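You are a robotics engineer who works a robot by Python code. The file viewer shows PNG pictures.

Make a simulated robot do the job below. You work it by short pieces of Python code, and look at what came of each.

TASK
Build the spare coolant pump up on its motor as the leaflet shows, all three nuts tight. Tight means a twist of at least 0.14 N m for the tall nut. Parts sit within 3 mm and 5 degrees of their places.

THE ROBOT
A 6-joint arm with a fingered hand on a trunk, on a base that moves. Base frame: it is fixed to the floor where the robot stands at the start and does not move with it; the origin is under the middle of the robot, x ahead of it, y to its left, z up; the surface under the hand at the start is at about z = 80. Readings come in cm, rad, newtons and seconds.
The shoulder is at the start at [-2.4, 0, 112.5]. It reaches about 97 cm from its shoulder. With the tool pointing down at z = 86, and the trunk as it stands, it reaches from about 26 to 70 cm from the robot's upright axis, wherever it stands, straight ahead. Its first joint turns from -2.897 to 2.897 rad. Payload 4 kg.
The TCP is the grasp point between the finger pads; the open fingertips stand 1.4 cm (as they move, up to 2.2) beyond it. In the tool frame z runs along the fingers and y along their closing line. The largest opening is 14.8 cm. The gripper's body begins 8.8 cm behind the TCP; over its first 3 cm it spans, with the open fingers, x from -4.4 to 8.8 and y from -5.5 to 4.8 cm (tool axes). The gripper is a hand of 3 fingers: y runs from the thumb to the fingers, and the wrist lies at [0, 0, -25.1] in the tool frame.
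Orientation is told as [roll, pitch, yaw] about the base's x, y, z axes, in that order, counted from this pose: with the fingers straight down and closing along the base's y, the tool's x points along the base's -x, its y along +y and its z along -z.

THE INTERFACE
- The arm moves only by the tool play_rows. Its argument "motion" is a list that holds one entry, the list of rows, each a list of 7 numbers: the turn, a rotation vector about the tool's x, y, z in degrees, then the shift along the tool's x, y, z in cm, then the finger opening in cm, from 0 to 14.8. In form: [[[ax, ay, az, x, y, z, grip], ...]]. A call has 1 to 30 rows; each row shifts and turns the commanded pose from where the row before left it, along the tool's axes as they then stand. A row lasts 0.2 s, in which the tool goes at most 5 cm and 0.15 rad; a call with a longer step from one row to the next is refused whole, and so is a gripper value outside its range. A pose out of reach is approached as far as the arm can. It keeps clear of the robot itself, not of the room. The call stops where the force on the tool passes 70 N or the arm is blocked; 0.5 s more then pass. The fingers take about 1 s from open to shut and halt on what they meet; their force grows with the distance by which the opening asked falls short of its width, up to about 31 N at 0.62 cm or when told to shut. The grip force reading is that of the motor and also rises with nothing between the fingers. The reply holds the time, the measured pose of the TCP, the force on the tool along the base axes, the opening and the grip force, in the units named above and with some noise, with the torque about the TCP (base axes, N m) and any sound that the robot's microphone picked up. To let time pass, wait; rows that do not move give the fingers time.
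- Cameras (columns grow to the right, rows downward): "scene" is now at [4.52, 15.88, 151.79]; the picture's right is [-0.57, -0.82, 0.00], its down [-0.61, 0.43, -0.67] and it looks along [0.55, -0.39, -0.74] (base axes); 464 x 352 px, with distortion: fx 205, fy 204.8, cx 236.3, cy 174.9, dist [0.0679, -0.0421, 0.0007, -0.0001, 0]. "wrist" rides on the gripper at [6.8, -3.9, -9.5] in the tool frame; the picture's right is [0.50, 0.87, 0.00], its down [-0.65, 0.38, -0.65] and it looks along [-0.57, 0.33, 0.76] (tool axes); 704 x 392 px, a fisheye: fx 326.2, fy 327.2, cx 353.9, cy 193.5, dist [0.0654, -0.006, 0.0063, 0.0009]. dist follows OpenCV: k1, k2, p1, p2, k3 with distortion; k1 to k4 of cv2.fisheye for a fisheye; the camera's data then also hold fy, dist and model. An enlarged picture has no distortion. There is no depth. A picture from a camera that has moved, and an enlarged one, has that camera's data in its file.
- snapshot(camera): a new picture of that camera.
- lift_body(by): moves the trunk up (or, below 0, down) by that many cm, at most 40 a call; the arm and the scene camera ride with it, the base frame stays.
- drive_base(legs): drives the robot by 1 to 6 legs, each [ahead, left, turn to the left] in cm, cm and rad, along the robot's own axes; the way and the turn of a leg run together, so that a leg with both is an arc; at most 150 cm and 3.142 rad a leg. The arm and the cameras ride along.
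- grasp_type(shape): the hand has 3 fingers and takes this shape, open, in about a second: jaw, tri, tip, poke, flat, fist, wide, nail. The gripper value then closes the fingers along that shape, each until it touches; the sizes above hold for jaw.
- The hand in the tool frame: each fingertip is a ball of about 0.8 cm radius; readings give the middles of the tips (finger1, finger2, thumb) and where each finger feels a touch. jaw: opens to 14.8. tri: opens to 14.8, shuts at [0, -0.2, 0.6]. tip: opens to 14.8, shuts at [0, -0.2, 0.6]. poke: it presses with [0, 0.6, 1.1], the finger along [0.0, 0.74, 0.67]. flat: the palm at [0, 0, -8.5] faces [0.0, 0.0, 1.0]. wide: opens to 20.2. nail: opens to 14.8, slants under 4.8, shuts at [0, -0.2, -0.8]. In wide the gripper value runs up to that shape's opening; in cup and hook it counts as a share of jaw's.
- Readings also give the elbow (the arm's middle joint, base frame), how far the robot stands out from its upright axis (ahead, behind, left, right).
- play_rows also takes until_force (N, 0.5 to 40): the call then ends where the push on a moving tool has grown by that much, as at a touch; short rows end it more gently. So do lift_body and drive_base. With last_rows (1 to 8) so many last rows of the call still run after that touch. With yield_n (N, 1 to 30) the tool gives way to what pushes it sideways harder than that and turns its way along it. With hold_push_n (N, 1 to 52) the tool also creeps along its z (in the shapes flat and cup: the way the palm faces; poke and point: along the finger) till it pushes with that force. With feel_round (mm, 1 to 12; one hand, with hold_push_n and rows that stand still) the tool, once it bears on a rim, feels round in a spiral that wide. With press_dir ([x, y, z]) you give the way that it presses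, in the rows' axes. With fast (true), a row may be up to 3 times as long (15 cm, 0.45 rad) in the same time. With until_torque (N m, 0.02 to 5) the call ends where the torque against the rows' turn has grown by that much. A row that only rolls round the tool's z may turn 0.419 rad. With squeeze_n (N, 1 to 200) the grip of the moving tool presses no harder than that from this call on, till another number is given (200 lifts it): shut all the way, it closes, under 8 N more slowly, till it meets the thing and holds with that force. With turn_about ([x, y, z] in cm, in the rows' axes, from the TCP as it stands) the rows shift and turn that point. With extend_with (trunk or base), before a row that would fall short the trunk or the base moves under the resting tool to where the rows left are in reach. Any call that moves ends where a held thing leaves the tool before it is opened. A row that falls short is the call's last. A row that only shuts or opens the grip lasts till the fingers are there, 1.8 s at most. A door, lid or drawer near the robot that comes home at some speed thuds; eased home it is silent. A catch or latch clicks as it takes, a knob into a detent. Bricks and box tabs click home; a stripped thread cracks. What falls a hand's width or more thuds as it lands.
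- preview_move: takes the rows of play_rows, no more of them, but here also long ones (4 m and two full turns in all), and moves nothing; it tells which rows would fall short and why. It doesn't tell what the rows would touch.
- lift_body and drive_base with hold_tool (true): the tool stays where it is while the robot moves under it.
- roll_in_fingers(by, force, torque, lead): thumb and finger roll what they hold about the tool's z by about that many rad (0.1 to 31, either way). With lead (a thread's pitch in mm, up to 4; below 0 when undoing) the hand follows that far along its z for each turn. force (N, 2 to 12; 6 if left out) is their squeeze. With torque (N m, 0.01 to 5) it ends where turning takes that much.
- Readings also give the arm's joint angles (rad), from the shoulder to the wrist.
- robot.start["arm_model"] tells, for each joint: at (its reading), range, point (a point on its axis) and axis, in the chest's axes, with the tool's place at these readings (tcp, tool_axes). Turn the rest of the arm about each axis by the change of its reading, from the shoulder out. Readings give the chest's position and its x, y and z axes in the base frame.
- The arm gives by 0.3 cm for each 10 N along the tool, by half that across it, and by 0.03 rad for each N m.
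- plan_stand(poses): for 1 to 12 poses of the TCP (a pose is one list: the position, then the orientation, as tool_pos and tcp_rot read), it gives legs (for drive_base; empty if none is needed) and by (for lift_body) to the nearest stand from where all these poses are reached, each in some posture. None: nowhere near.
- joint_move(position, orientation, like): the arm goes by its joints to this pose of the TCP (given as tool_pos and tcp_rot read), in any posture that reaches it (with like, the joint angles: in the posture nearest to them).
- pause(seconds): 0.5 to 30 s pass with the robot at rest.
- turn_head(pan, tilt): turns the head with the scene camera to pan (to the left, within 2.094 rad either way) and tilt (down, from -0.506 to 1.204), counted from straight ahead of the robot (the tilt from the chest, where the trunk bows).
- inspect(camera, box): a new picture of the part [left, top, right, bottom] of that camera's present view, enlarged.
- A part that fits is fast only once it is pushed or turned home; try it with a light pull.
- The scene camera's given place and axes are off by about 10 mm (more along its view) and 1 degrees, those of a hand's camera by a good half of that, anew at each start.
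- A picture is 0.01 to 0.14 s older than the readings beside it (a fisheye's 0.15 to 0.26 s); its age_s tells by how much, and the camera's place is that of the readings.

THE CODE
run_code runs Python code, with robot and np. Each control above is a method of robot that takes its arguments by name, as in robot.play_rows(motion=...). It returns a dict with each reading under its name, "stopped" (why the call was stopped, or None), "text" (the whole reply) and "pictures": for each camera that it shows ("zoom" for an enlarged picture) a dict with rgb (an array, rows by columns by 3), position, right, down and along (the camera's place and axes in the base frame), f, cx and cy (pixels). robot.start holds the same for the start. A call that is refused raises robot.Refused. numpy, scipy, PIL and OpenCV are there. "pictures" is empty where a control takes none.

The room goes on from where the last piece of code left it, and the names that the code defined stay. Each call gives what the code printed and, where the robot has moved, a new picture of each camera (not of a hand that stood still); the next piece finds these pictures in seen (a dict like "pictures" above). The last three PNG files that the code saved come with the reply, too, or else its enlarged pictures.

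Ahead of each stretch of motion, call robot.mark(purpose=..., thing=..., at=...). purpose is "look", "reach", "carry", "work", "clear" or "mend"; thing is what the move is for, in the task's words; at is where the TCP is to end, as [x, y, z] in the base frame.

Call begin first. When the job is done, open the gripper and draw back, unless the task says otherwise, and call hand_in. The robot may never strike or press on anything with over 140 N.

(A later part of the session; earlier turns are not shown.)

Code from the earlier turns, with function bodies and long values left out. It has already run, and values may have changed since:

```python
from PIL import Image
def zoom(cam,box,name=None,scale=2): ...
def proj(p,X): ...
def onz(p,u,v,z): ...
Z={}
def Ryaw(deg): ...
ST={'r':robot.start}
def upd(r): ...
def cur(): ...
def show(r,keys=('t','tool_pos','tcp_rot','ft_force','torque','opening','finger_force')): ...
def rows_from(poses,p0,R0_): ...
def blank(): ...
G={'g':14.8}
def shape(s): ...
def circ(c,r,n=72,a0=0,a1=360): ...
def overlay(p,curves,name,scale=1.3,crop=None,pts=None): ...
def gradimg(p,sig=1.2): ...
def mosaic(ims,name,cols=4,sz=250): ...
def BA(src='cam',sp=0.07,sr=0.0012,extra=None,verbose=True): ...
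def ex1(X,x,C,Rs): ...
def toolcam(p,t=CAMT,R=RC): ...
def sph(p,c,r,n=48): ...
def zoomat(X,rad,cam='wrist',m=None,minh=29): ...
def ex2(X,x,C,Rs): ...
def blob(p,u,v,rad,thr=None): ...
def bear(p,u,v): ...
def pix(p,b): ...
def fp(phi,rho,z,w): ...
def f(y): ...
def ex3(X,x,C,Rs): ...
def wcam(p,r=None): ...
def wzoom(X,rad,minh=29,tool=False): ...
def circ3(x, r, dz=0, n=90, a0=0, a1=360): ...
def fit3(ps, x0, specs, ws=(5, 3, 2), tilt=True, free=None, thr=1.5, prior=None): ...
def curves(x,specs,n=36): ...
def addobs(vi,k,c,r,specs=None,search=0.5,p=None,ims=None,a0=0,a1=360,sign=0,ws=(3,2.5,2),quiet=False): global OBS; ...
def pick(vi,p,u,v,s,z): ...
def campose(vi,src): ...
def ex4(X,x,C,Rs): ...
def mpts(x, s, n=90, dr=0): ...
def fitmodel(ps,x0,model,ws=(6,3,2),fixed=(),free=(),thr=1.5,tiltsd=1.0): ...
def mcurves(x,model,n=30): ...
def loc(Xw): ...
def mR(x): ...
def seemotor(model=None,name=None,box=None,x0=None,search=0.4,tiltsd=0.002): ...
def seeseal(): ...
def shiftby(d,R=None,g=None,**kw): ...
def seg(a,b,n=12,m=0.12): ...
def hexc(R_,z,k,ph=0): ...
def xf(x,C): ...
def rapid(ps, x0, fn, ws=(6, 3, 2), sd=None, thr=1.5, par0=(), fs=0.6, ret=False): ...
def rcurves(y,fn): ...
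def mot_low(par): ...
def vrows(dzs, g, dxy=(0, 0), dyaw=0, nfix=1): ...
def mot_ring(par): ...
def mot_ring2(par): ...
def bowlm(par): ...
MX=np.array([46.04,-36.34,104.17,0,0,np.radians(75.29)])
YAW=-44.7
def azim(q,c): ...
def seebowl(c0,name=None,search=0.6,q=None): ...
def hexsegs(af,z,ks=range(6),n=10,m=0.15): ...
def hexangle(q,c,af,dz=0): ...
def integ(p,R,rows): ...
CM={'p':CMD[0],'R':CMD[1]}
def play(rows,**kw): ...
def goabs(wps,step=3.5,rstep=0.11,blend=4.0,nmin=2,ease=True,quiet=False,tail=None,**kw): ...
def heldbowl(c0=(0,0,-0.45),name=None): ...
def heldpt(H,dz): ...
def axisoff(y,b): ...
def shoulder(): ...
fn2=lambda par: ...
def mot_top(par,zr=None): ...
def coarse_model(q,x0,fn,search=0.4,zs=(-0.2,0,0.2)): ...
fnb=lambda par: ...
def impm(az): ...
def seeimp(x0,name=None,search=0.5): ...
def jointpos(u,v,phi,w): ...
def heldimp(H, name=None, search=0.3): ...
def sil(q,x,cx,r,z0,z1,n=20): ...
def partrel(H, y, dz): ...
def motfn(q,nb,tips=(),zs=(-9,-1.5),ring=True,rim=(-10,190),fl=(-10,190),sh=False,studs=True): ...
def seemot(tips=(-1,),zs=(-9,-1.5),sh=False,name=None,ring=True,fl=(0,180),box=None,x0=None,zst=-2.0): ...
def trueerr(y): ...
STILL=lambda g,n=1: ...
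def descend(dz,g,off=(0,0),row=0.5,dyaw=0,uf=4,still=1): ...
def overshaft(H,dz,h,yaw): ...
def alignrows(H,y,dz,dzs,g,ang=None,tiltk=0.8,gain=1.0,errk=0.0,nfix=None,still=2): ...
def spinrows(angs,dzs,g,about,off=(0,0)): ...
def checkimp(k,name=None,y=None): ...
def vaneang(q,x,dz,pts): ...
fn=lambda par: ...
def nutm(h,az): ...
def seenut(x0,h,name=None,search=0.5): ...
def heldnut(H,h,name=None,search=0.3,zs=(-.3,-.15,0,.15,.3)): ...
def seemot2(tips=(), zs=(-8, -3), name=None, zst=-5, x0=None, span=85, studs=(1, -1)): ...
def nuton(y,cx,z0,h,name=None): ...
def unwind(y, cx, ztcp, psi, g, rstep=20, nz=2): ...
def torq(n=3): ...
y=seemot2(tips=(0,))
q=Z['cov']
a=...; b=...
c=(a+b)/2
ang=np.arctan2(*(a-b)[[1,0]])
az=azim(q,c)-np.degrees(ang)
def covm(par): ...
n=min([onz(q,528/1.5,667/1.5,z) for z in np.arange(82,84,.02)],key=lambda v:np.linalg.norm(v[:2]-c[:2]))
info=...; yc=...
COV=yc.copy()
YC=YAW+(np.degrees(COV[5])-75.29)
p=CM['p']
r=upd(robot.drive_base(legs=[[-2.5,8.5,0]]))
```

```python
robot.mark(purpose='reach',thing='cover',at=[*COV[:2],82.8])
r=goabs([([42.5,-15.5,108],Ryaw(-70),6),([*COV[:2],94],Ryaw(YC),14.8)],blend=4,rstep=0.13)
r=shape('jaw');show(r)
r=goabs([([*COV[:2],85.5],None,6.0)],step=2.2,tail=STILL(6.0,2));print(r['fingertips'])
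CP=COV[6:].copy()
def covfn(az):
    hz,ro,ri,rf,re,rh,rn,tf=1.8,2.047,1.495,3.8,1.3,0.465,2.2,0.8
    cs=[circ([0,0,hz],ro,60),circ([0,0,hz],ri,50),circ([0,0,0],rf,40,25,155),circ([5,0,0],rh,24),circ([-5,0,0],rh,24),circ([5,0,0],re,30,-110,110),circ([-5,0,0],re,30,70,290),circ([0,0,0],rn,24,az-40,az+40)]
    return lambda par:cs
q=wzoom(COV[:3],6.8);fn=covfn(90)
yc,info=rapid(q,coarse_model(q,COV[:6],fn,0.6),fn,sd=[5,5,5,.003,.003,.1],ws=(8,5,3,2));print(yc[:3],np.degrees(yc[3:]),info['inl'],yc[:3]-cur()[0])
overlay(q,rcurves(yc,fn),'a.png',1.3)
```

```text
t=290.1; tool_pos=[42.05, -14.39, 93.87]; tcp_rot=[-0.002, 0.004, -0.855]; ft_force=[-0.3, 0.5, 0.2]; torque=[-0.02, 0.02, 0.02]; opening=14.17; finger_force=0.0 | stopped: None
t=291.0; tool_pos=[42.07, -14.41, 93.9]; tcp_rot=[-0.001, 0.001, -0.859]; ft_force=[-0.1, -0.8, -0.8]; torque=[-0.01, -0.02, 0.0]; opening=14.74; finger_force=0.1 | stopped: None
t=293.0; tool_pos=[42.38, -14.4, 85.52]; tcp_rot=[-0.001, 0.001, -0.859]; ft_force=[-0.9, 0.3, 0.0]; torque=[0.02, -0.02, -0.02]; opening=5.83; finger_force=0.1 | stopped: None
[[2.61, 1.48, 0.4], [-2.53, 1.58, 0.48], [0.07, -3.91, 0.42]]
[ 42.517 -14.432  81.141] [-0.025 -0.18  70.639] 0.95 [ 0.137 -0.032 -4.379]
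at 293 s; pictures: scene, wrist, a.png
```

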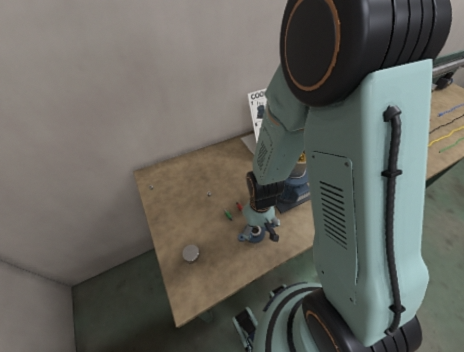

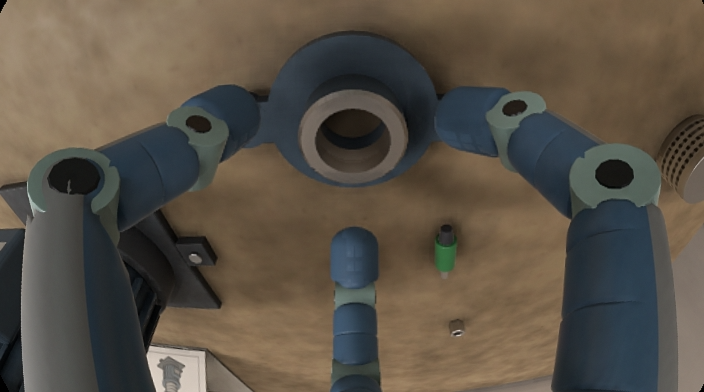

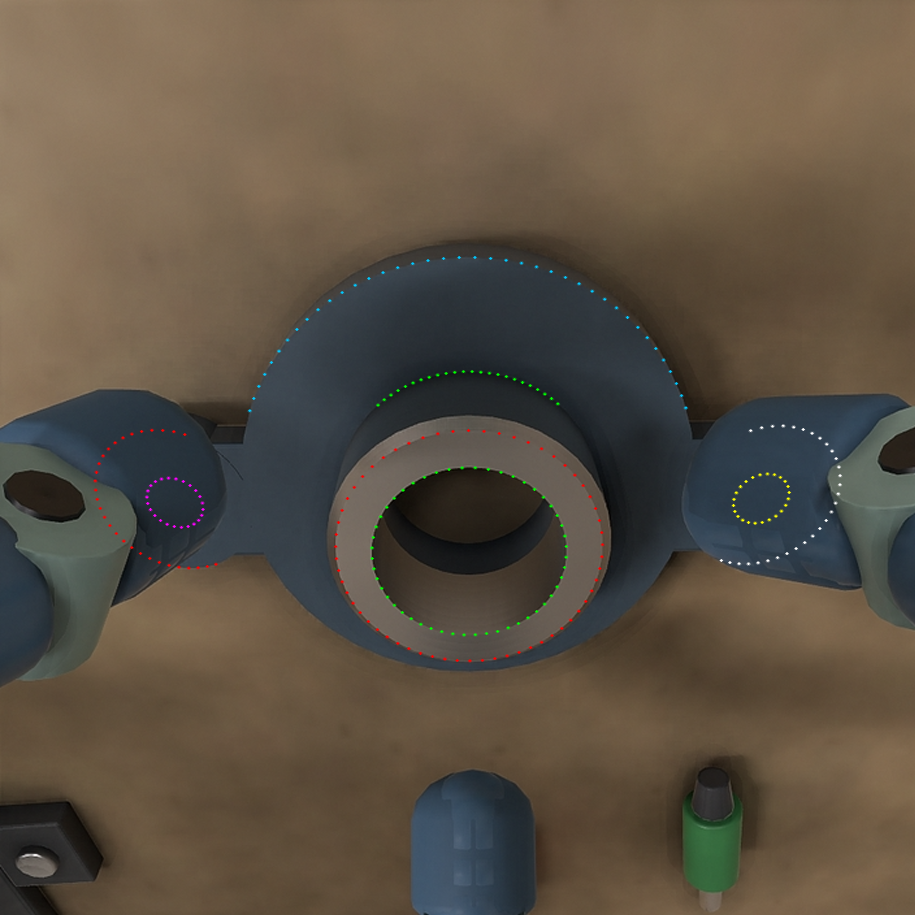

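```python
p,R=cur();t=yc[:3]+[0,0,1.72]-R@np.array([0,-0.5,0]);d=t-p;print(d)
r=play(vrows([-0.3,-0.6,-0.8,-0.6,d[2]+2.3,0],6.0,d[:2]*0.85,nfix=2));show(r)
r=play(STILL(0,3),squeeze_n=14);show(r);print(r.get('touch'),r['fingertips'])
robot.mark(purpose='carry',thing='cover',at=[*MX[:2],104.8])
p=CM['p'];r=goabs([(p+[0,0,3.5],None,0)],step=1.5,tail=STILL(0));print(r.get('touch'),r['fingertips'])
def heldcov(H,name=None,search=0.3,ears=True):
    # tool frame; origin on the flange top, x to an ear
    H=np.array(H[:6],float);q=wzoom(H[:3],6.6,tool=True);a=np.degrees(H[5]);az=-30-a
    cs=[circ([0,0,-1.8],2.047,60),circ([0,0,-1.8],1.495,50),circ([0,0,0],3.8,40,az-45,az+45),circ([0,0,0],2.2,20,az-30,az+30)]
    if ears: cs+=[circ([5,0,0],.465,24),circ([-5,0,0],.465,24),circ([5,0,0],1.3,36,-125,125),circ([-5,0,0],1.3,36,55,305)]
    fn=lambda par:cs
    y,info=rapid(q,coarse_model(q,H,fn,search,zs=(-.2,0,.2)),fn,sd=[5,5,5,.1,.1,.3],ws=(14,8,5,3,2));print('held cover',y[:3],np.degrees(y[3:6]),info['n'],info['inl'],np.degrees(info['se'][3:6]))
    if name: overlay(q,rcurves(y,fn),name,1.4)
    return y
HC=heldcov([0,-0.45,1.7,0,0,np.radians(60)],'a.png')
```

```text
[ 0.516  0.295 -2.659]
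t=294.4; tool_pos=[42.78, -14.17, 82.77]; tcp_rot=[-0.001, 0.001, -0.859]; ft_force=[1.2, 0.0, 0.1]; torque=[0.0, -0.02, -0.03]; opening=5.91; finger_force=0.1 | stopped: None
t=296.3; tool_pos=[42.76, -14.17, 82.73]; tcp_rot=[-0.001, 0.001, -0.859]; ft_force=[-0.5, 0.1, -0.3]; torque=[0.0, 0.02, 0.0]; opening=4.12; finger_force=14.2 | stopped: None
[[1.74, 1.04, 0.5], [-1.56, 0.9, 0.55], [0.0, -2.52, 0.48]] [[2.28, 1.25, 0.38], [-2.02, 1.19, 0.52], [-0.02, -3.04, 0.47]]
t=297.7; tool_pos=[42.74, -14.25, 86.41]; tcp_rot=[-0.001, 0.001, -0.859]; ft_force=[-0.6, 0.2, -3.6]; torque=[0.02, -0.02, 0.0]; opening=4.09; finger_force=14.1 | stopped: None
[[1.82, 1.02, 0.57], [-1.62, 0.9, 0.45], [0.02, -2.53, 0.6]] [[2.18, 1.3, 0.5], [-1.97, 1.18, 0.46], [0.02, -2.96, 0.58]]
held cover [ 0.142 -0.336  1.63 ] [-0.695 -0.243 60.278] 189 0.97 [0.072 0.076 0.053]
at 298 s; pictures: scene, wrist, a.png
```

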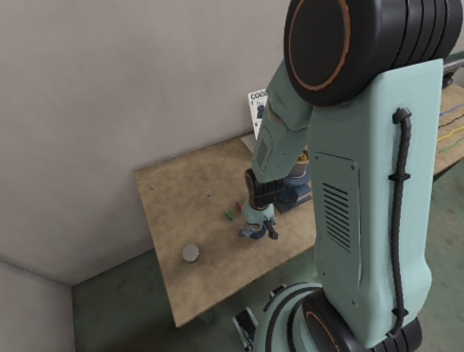

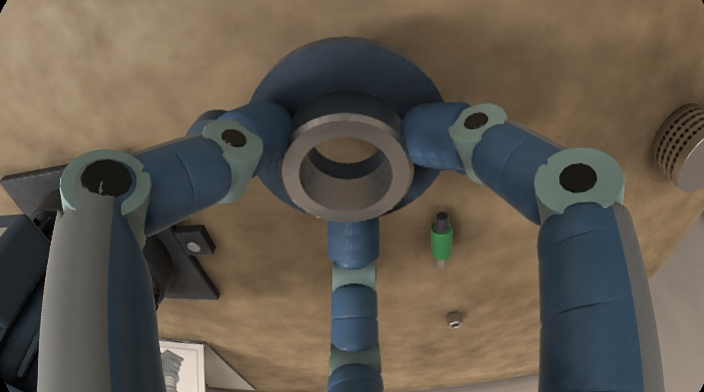

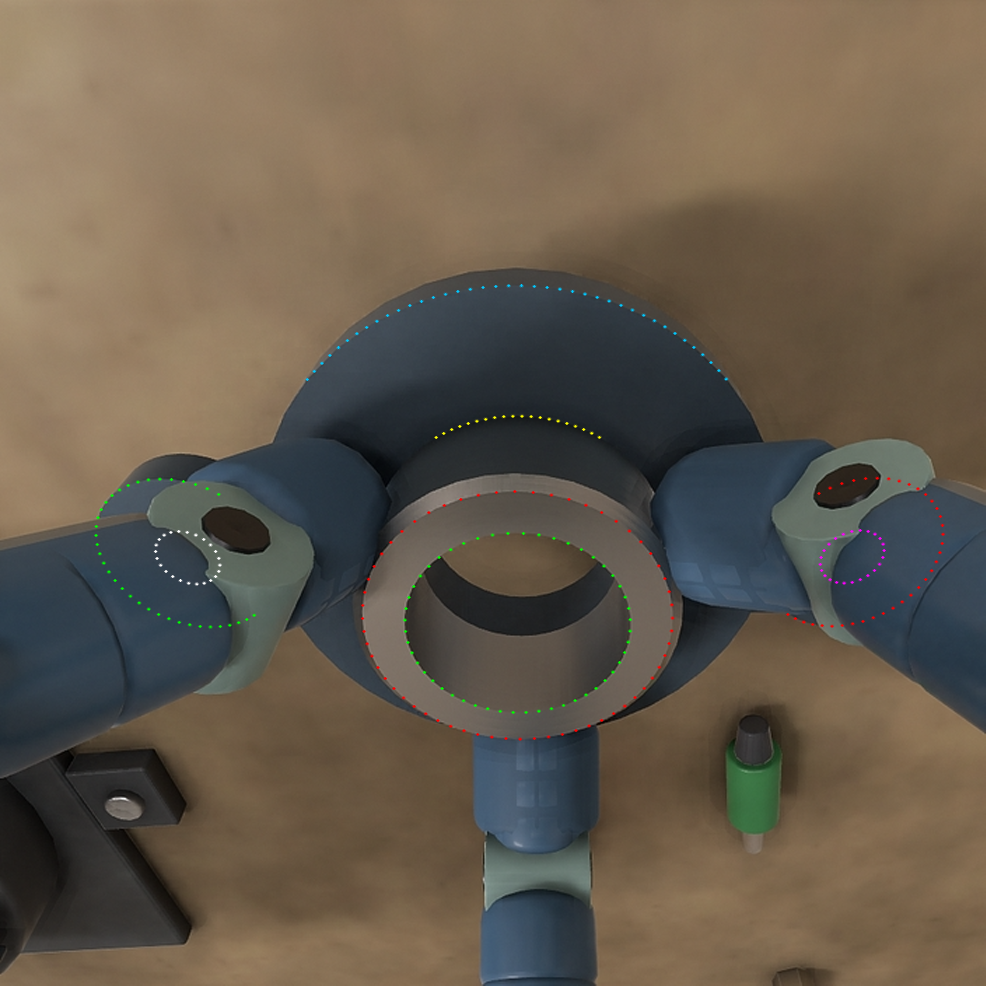

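```python
def heldcov(H,name=None,search=0.3,top=(272,298),bot=(250,308)):
    H=np.array(H[:6],float);q=wzoom(H[:3],4.4,tool=True);a=np.degrees(H[5]);az=-30-a
    cs=[circ([0,0,-1.8],2.047,60),circ([0,0,-1.8],1.495,50),circ([0,0,0],3.8,40,az-45,az+45),circ([0,0,0.8],3.8,30,az-35,az+35),circ([0,0,0],2.2,20,az-30,az+30)]
    fn=lambda par:cs
    y,info=rapid(q,coarse_model(q,H,fn,search,zs=(-.2,0,.2)),fn,sd=[5,5,5,.1,.1,.0001],ws=(14,8,5,3,2))
    q2=wzoom(xf(y,np.array([[-5,-0.8,0.4]]))[0],1.6,tool=True)
    fe=lambda par:[circ([-5,0,0],1.3,24,*top),circ([-5,0,0.8],1.3,36,*bot)]
    gx,gy=gradimg(q2,1.5);sc=[];As=np.arange(-8,8.01,0.1)
    for da in As:
        x=y.copy();x[5]+=np.radians(da);s_=0
        for C in rcurves(x,fe):
            uv=proj(q2,C);t=np.gradient(uv,axis=0);n=np.stack([t[:,1],-t[:,0]],1);n/=np.linalg.norm(n,axis=1)[:,None];i=np.round(uv).astype(int).clip(0,703)
            s_+=np.sqrt(np.minimum(np.linalg.norm(gx[i[:,1],i[:,0]]*n[:,:1]+gy[i[:,1],i[:,0]]*n[:,1:],axis=1),15)).sum()
        sc.append(s_)
    y[5]+=np.radians(As[np.argmax(sc)])
    y2,i2=rapid(q2,y,fe,sd=[.001,.001,.001,.0001,.0001,.3],ws=(6,4,3),fs=1.2);y[5]=y2[5]
    print('held cover',y[:3],np.degrees(y[3:6]),info['inl'],i2['n'],i2['inl'])
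    if name:
        overlay(q,rcurves(y,fn),name,1.0);a_=np.array(Image.open(name));overlay(q2,rcurves(y,fe),name,1.0);mosaic([a_,np.array(Image.open(name))],name,2,620)
    return y
HC=heldcov(HC,'a.png')
```

```text
held cover [ 0.139 -0.332  1.628] [-0.759 -0.301 60.239] 0.97 45 1.0
at 298 s; pictures: a.png
```

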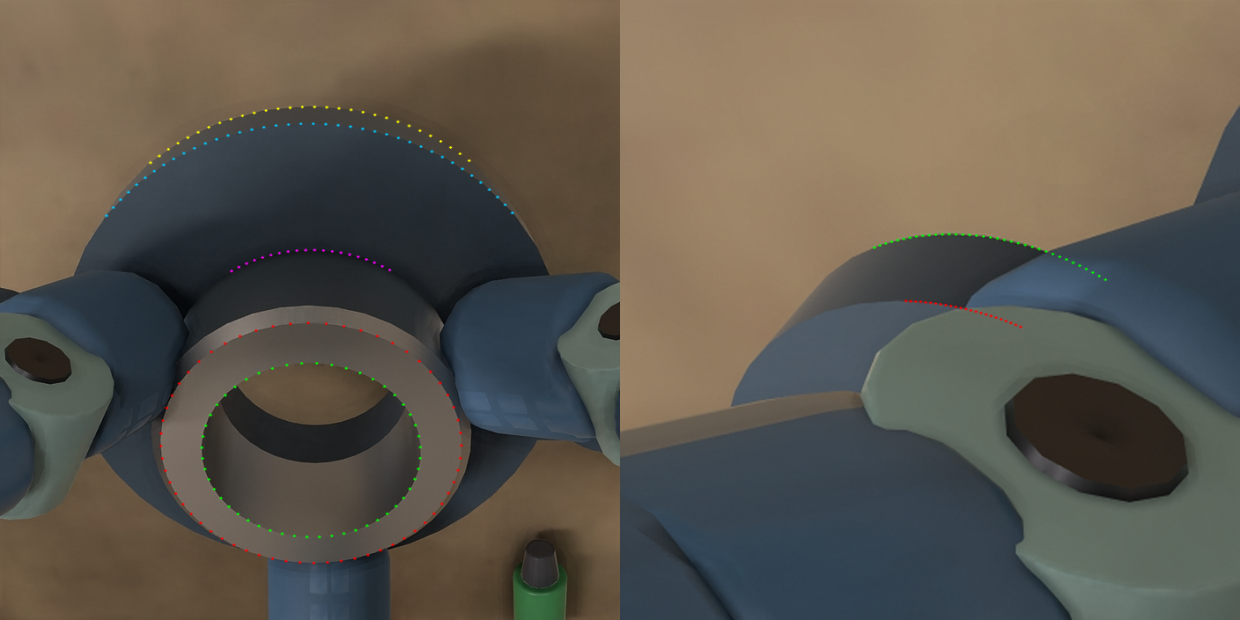

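```python
Yp=YAW+(np.degrees(HC[5])-60);t=overshaft(HC,0.8,0.54+0.6,Yp);print(t)
r=goabs([([42.8,-15.5,109.8],Ryaw(Yp),0),([*t[:2],109.8],None,0),([*t[:2],t[2]+0.6],None,0)],blend=4,step=3,tail=[[0,0,0,0,0,0.3,0]]*2+STILL(0,2))
HC=heldcov(HC,'a.png',top=(215,285),bot=(228,290))
y=seemot2(tips=(),zs=(-8,-4),zst=-5,name='b.png')
def covrel(H,y):
    p,R=cur();out=[]
    for s in(1,-1):
        hole=p+R@xf(H,np.array([[5*s,0,0.8]]))[0];l=mR(y).T@(hole-y[:3]);st=np.array([5*np.sign(l[0]),0]);out.append((mR(y)[:2,:2]@(st-l[:2]),l[2]-0.54,np.sign(l[0])))
    off=(out[0][0]+out[1][0])/2;c=R@mR(H)[:,0];ang=(np.degrees(y[5]-np.arctan2(c[1],c[0]))+90)%180-90
    tl=np.degrees(np.cross(-(R@mR(H)[:,2]),mR(y)[:,2]))[:2]
    print('holes',[(o[0].round(3),round(o[1],2),o[2]) for o in out],'off',off,'ang',round(ang,2),'tilt',tl);return off,ang
off,ang=covrel(HC,y);trueerr(y)
zoom('scene',[275,125,325,180],'c.png')
```

```text
[ 46.361 -36.206 107.738]
t=302.1; tool_pos=[46.45, -36.31, 107.71]; tcp_rot=[-0.001, 0.001, -0.782]; ft_force=[0.2, 1.0, -5.0]; torque=[0.02, 0.0, 0.03]; opening=4.01; finger_force=13.9 | stopped: None
held cover [ 0.123 -0.3    1.67 ] [-0.685  0.106 60.653] 0.96 59 1.0
motor [ 46.013 -36.448 104.246] [ 0.228 -0.198 75.468] 234 0.98 [0.007 0.012 0.011]
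holes [(array([-0.222, -0.002]), np.float64(0.49), np.float64(1.0)), (array([-0.066, -0.044]), np.float64(0.42), np.float64(-1.0))] off [-0.144 -0.023] ang 0.93 tilt [-0.332  0.128]
true-cmd [ 0.116  0.003 -0.104] read-cmd [ 0.089 -0.104 -0.028]
at 302 s; pictures: scene, wrist, a.png, b.png, c.png
```

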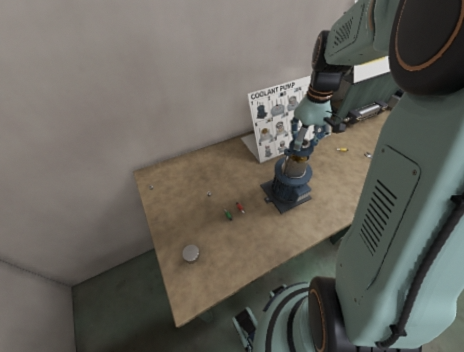

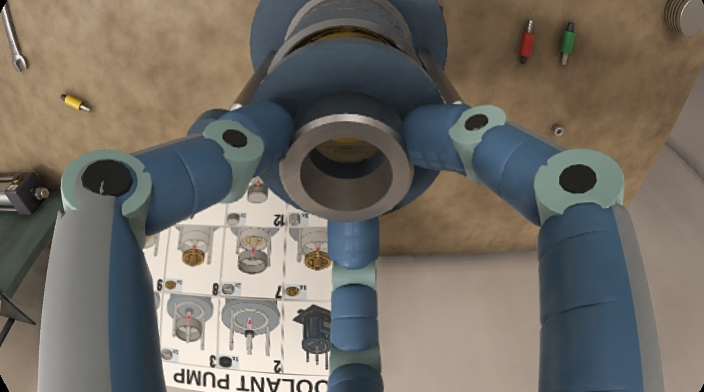

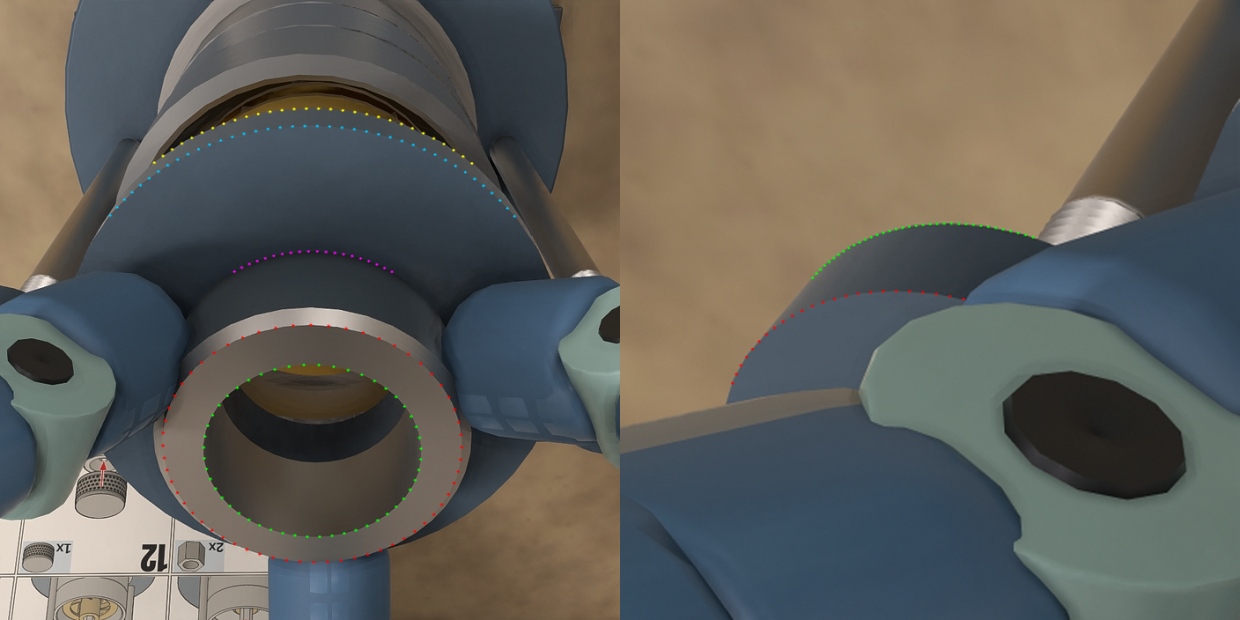

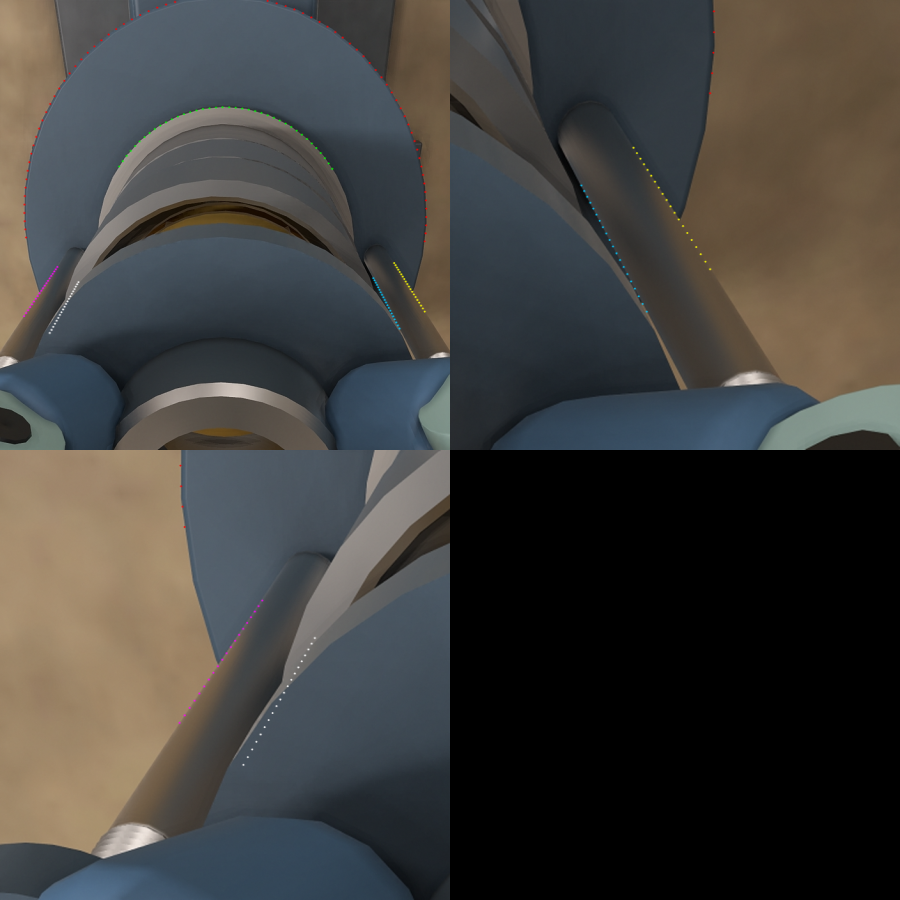

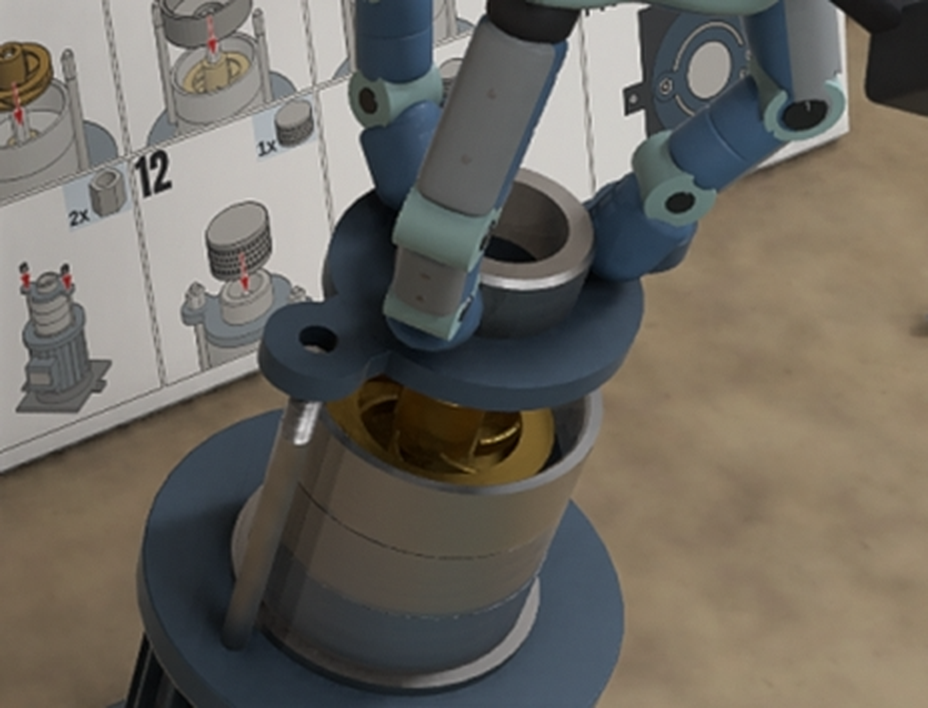

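```python
import inspect as _i
print(cur(), CM, G, HC)
```

```text
(array([ 46.45, -36.31, 107.71]), array([[-0.71 ,  0.705, -0.001],
       [ 0.705,  0.71 , -0.   ],
       [ 0.001, -0.001, -1.   ]])) {'p': array([ 46.361, -36.206, 107.738]), 'R': array([[-0.714,  0.7  , -0.   ],
       [ 0.7  ,  0.714,  0.   ],
       [-0.   ,  0.   , -1.   ]])} {'g': 0} [ 0.123 -0.3    1.67  -0.012  0.002  1.059]
at 302 s; pictures: none, as the robot has not moved
```

```python
HC=heldcov(HC,'a.png',top=(215,285),bot=(228,290));y=seemot2(tips=(),zs=(-8,-4),zst=-5,name='b.png');off,ang=covrel(HC,y)
zoom('scene',[265,115,335,195],'c.png',1.2)
```

```text
held cover [ 0.122 -0.299  1.671] [-0.67   0.107 60.633] 0.98 59 1.0
motor [ 46.014 -36.443 104.245] [ 0.205 -0.187 75.432] 230 0.98 [0.007 0.012 0.011]
holes [(array([-0.217,  0.001]), np.float64(0.49), np.float64(1.0)), (array([-0.07 , -0.038]), np.float64(0.42), np.float64(-1.0))] off [-0.144 -0.018] ang 0.87 tilt [-0.346  0.128]
at 302 s; pictures: a.png, b.png, c.png
```

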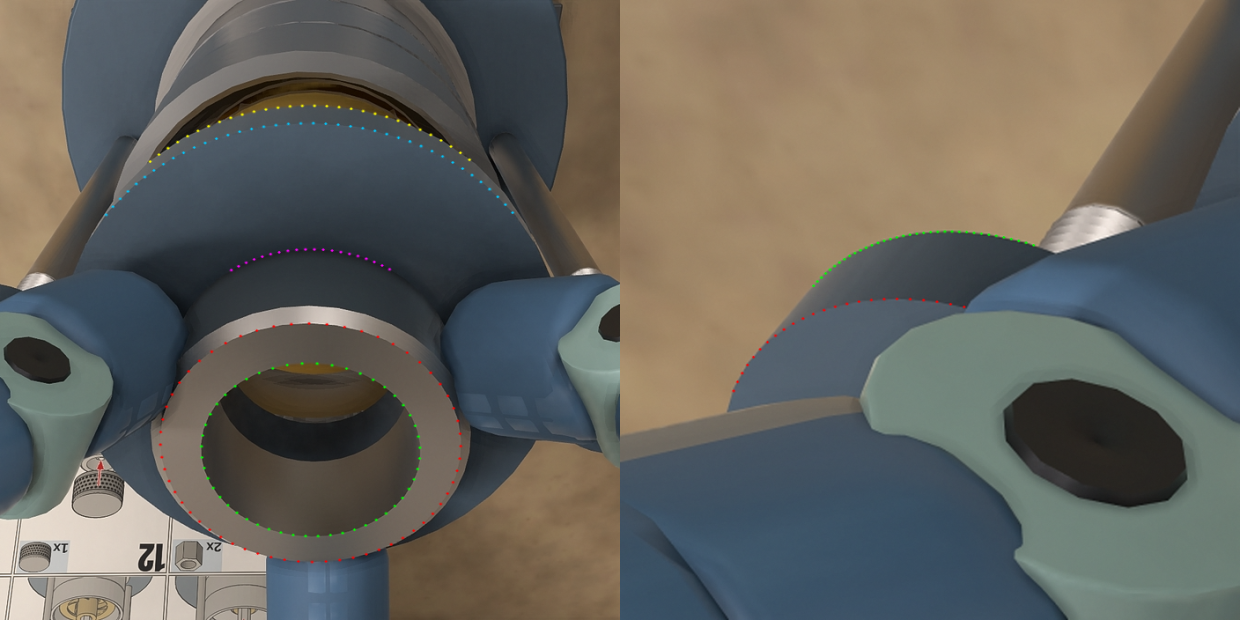

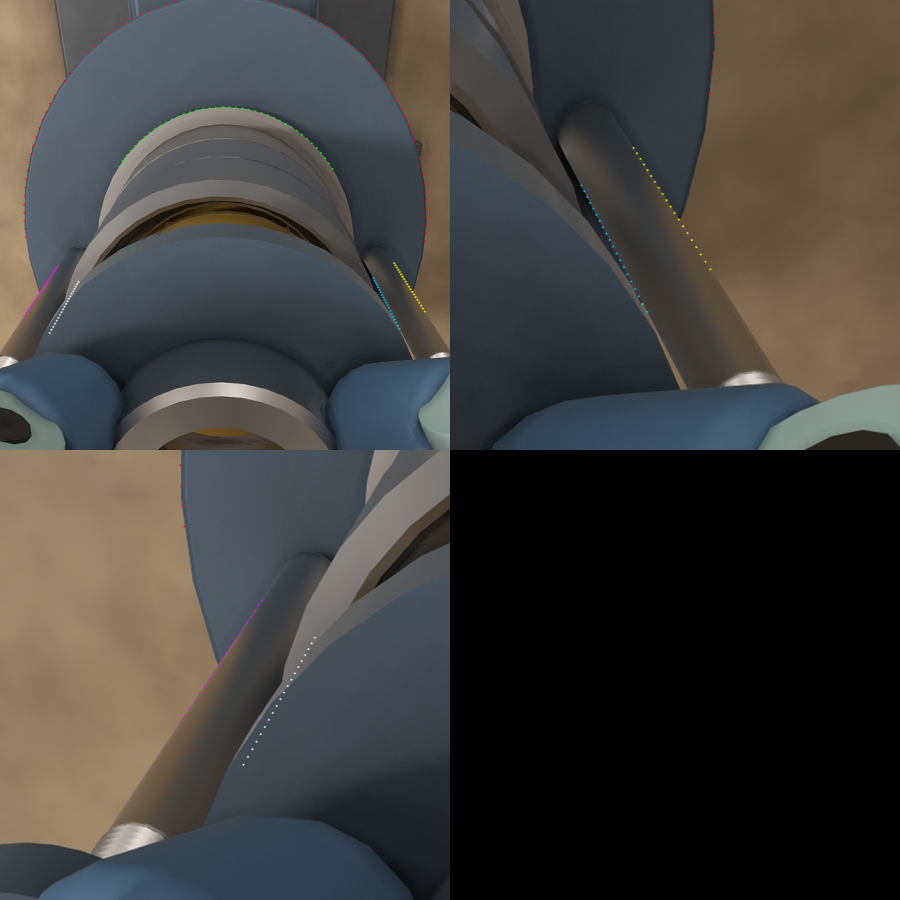

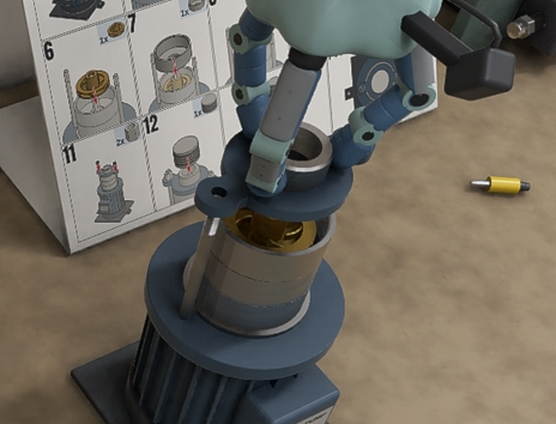

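```python
robot.mark(purpose='carry',thing='cover',at=[46.3,-36.3,104.7])
b=heldpt(HC,0)
r=play(spinrows([0.45,0.87,0.87,0.87],[-0.12,-0.12,0,0],0,b,off=(-0.09,-0.02)),until_force=4);show(r)
HC=heldcov(HC,None,top=(215,285),bot=(228,290));y=seemot2(tips=(),zs=(-8,-4),zst=-5);off,ang=covrel(HC,y)
zoom('scene',[275,125,325,180],'c.png',1.0)
```

```text
t=303.1; tool_pos=[46.3, -36.22, 107.44]; tcp_rot=[0.0, -0.001, -0.767]; ft_force=[-0.2, -0.1, -4.2]; torque=[0.04, 0.02, -0.02]; opening=4.03; finger_force=14.5 | stopped: None
held cover [ 0.132 -0.284  1.676] [-0.569 -0.06  60.015] 0.97 59 0.98
motor [ 46.013 -36.249 104.208] [-0.02  -0.32  75.252] 215 0.98 [0.007 0.013 0.011]
holes [(array([0.06 , 0.063]), np.float64(0.25), np.float64(1.0)), (array([-0.073,  0.097]), np.float64(0.18), np.float64(-1.0))] off [-0.007  0.08 ] ang -0.79 tilt [-0.349  0.16 ]
at 303 s; pictures: scene, wrist, c.png
```

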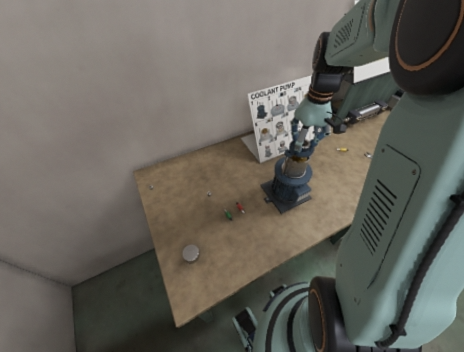

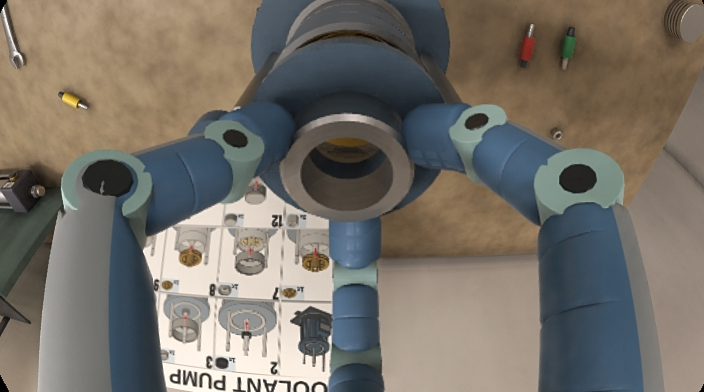

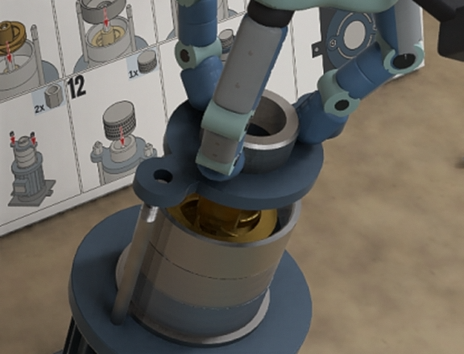

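```python
b=heldpt(HC,0)
n=8
r=play(spinrows([-0.15,-0.3]+[-0.3]*(n-2)+[-0.3],[-0.15,-0.15,-0.2,-0.25,-0.35,-0.4,-0.4,-0.4,0],0,b,off=(0.0,0.035)),until_force=5);show(r)
HC=heldcov(HC,'a.png',top=(215,285),bot=(228,290));y=seemot2(tips=(),zs=(-8,-4),zst=-5);off,ang=covrel(HC,y)
zoom('scene',[275,125,325,180],'c.png',1.0)
```

```text
t=305.1; tool_pos=[46.09, -36.42, 105.15]; tcp_rot=[0.0, 0.001, -0.767]; ft_force=[0.1, -0.4, -3.0]; torque=[-0.04, -0.01, 0.02]; opening=3.97; finger_force=13.4 | stopped: None
held cover [ 0.128 -0.249  1.687] [-0.773  0.199 60.495] 0.96 60 1.0
motor [ 45.829 -36.451 104.149] [ 0.079 -0.261 75.389] 206 0.98 [0.006 0.013 0.011]
holes [(array([0.021, 0.046]), np.float64(-1.97), np.float64(1.0)), (array([-0.007,  0.053]), np.float64(-2.08), np.float64(-1.0))] off [0.007 0.05 ] ang -0.17 tilt [-0.655  0.091]
at 305 s; pictures: scene, wrist, a.png, c.png
```

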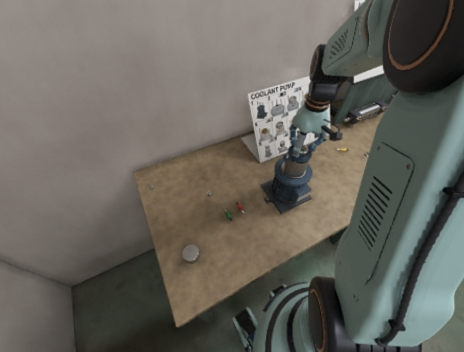

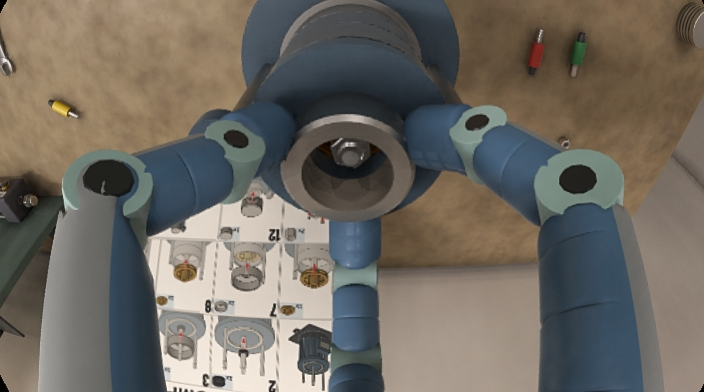

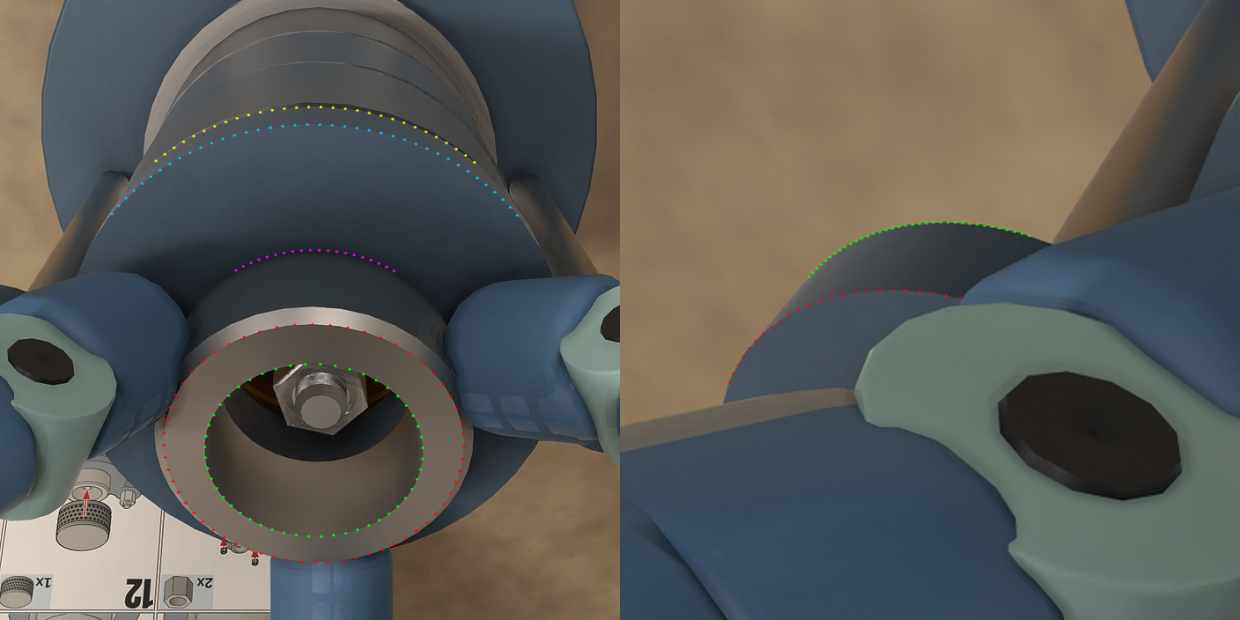

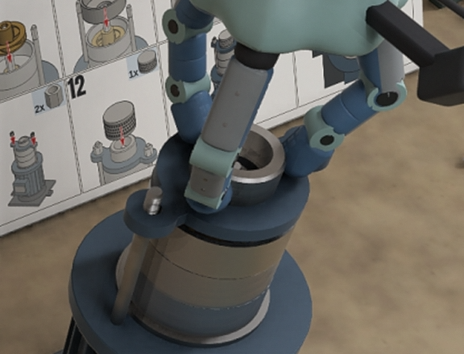

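```python
r=play(vrows([-0.2,-0.2,-0.15,-0.15,-0.1,-0.1,0],0,(0,0.03)),until_force=7);show(r)
HC=heldcov(HC,'a.png',top=(215,285),bot=(228,290));y=seemot2(tips=(0,),zs=(-8,-4),zst=-5);off,ang=covrel(HC,y)
zoom('scene',[280,140,316,176],'c.png',1.3)
```

```text
t=306.9; tool_pos=[46.29, -36.27, 104.6]; tcp_rot=[-0.002, -0.001, -0.767]; ft_force=[-0.1, -0.3, -2.4]; torque=[-0.02, -0.03, -0.02]; opening=3.97; finger_force=13.9 | stopped: stopped in row 6: the force on the tool changed by as much as was asked; the commanded pose now lies on the row's line, as far along as the tool got
held cover [ 0.127 -0.261  1.666] [-0.257 -0.131 60.329] 0.97 60 1.0
motor [ 46.028 -36.309 104.119] [-0.054 -0.214 75.276] 247 0.98 [0.005 0.003 0.007]
holes [(array([0.054, 0.053]), np.float64(-2.52), np.float64(1.0)), (array([-0.022,  0.073]), np.float64(-2.53), np.float64(-1.0))] off [0.016 0.063] ang -0.45 tilt [-0.026  0.021]
at 307 s; pictures: scene, wrist, a.png, c.png
```

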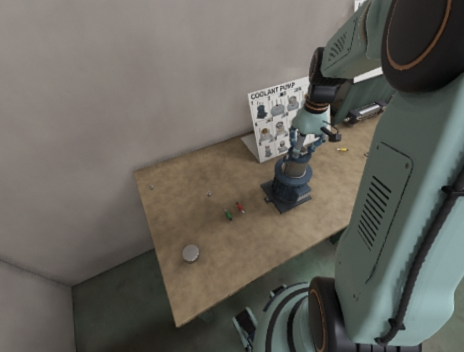

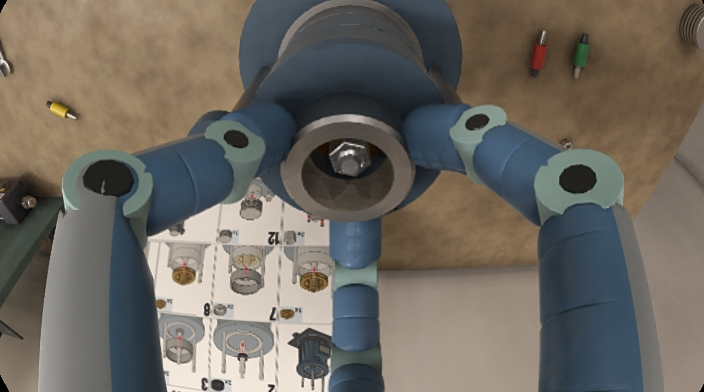

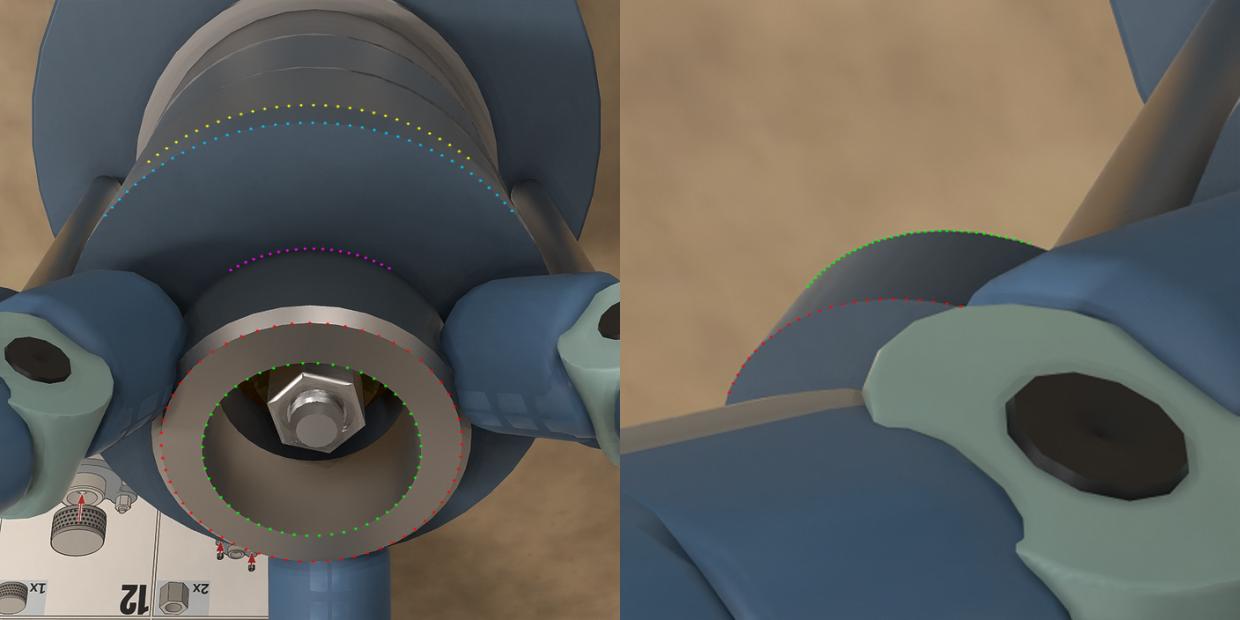

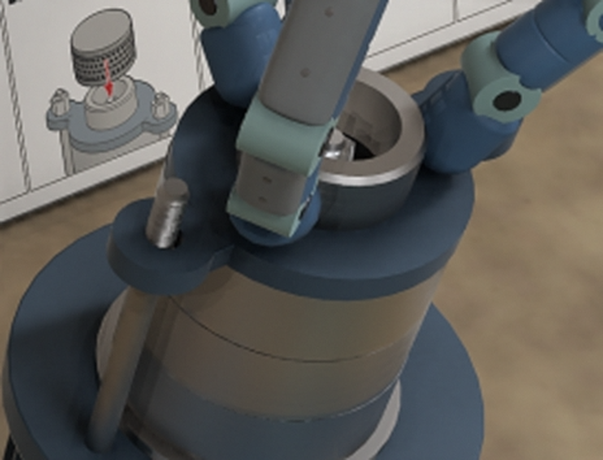

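```python
f=seen['scene']
ims=[]
for nm,P in [('B',[66.05,-12.2,81.0]),('A',[84.62,3.4,81.0])]:
    full=dict(f)
    q=robot.snapshot(camera='scene')['pictures']['scene']
    uv=proj(q,np.array([P]))[0];print(nm,uv)
    z=zoom('scene',[int(uv[0])-12,int(uv[1])-12,int(uv[0])+12,int(uv[1])+12]);ims.append(z['rgb']);Z['n2'+nm]=z
    print(z['rgb'].shape,z['f'])
z=zoom('scene',[283,136,307,160]);ims.append(z['rgb'])
z=zoom('scene',[255,132,279,156]);ims.append(z['rgb'])
mosaic(ims,'a.png',2,500)
print(ST['r']['text'])
```

```text
B [210.299 195.331]
(354, 464, 3) 2553.8
A [152.003 189.143]
(354, 464, 3) 2553.8
t: 306.9
tool_pos: [46.29, -36.27, 104.6]
tcp_rot: [-0.002, -0.001, -0.767]
ft_force: [-0.1, -0.3, -2.4]
torque: [-0.02, -0.03, -0.02]
opening: 3.97
finger_force: 13.9
shape: jaw
fingertips: [[2.23, 1.37, 0.64], [-1.95, 1.28, 0.61], [0.02, -2.89, 0.57]]
touch: [[1.71, 1.07, 0.57], [-1.54, 0.99, 0.57], [0.05, -2.36, 0.56]]
joint angles: [0.579, 0.194, 0.0, 1.894, 0.087, 0.944, -1.679]
elbow: [26.94, -13.08, 146.97]
joints allow a turn about the tool's z of: [4.712, -1.222]
trunk travel left (down, up): [-27.5, 4.2]
robot x, y, heading: [16.97, -4.65, -0.247]
stands out: [42.5, 27.8, 35.6, 30.1]
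chest position: [11.88, -3.34, 112.88]
chest axes: [[0.9613, -0.2416, -0.1324], [0.2438, 0.9698, 0.0001], [0.1284, -0.0323, 0.9912]]
head pan, tilt: [-0.497, 0.901]
stopped in row 6: the force on the tool changed by as much as was asked; the commanded pose now lies on the row's line, as far along as the tool got
at 307 s; pictures: a.png
```

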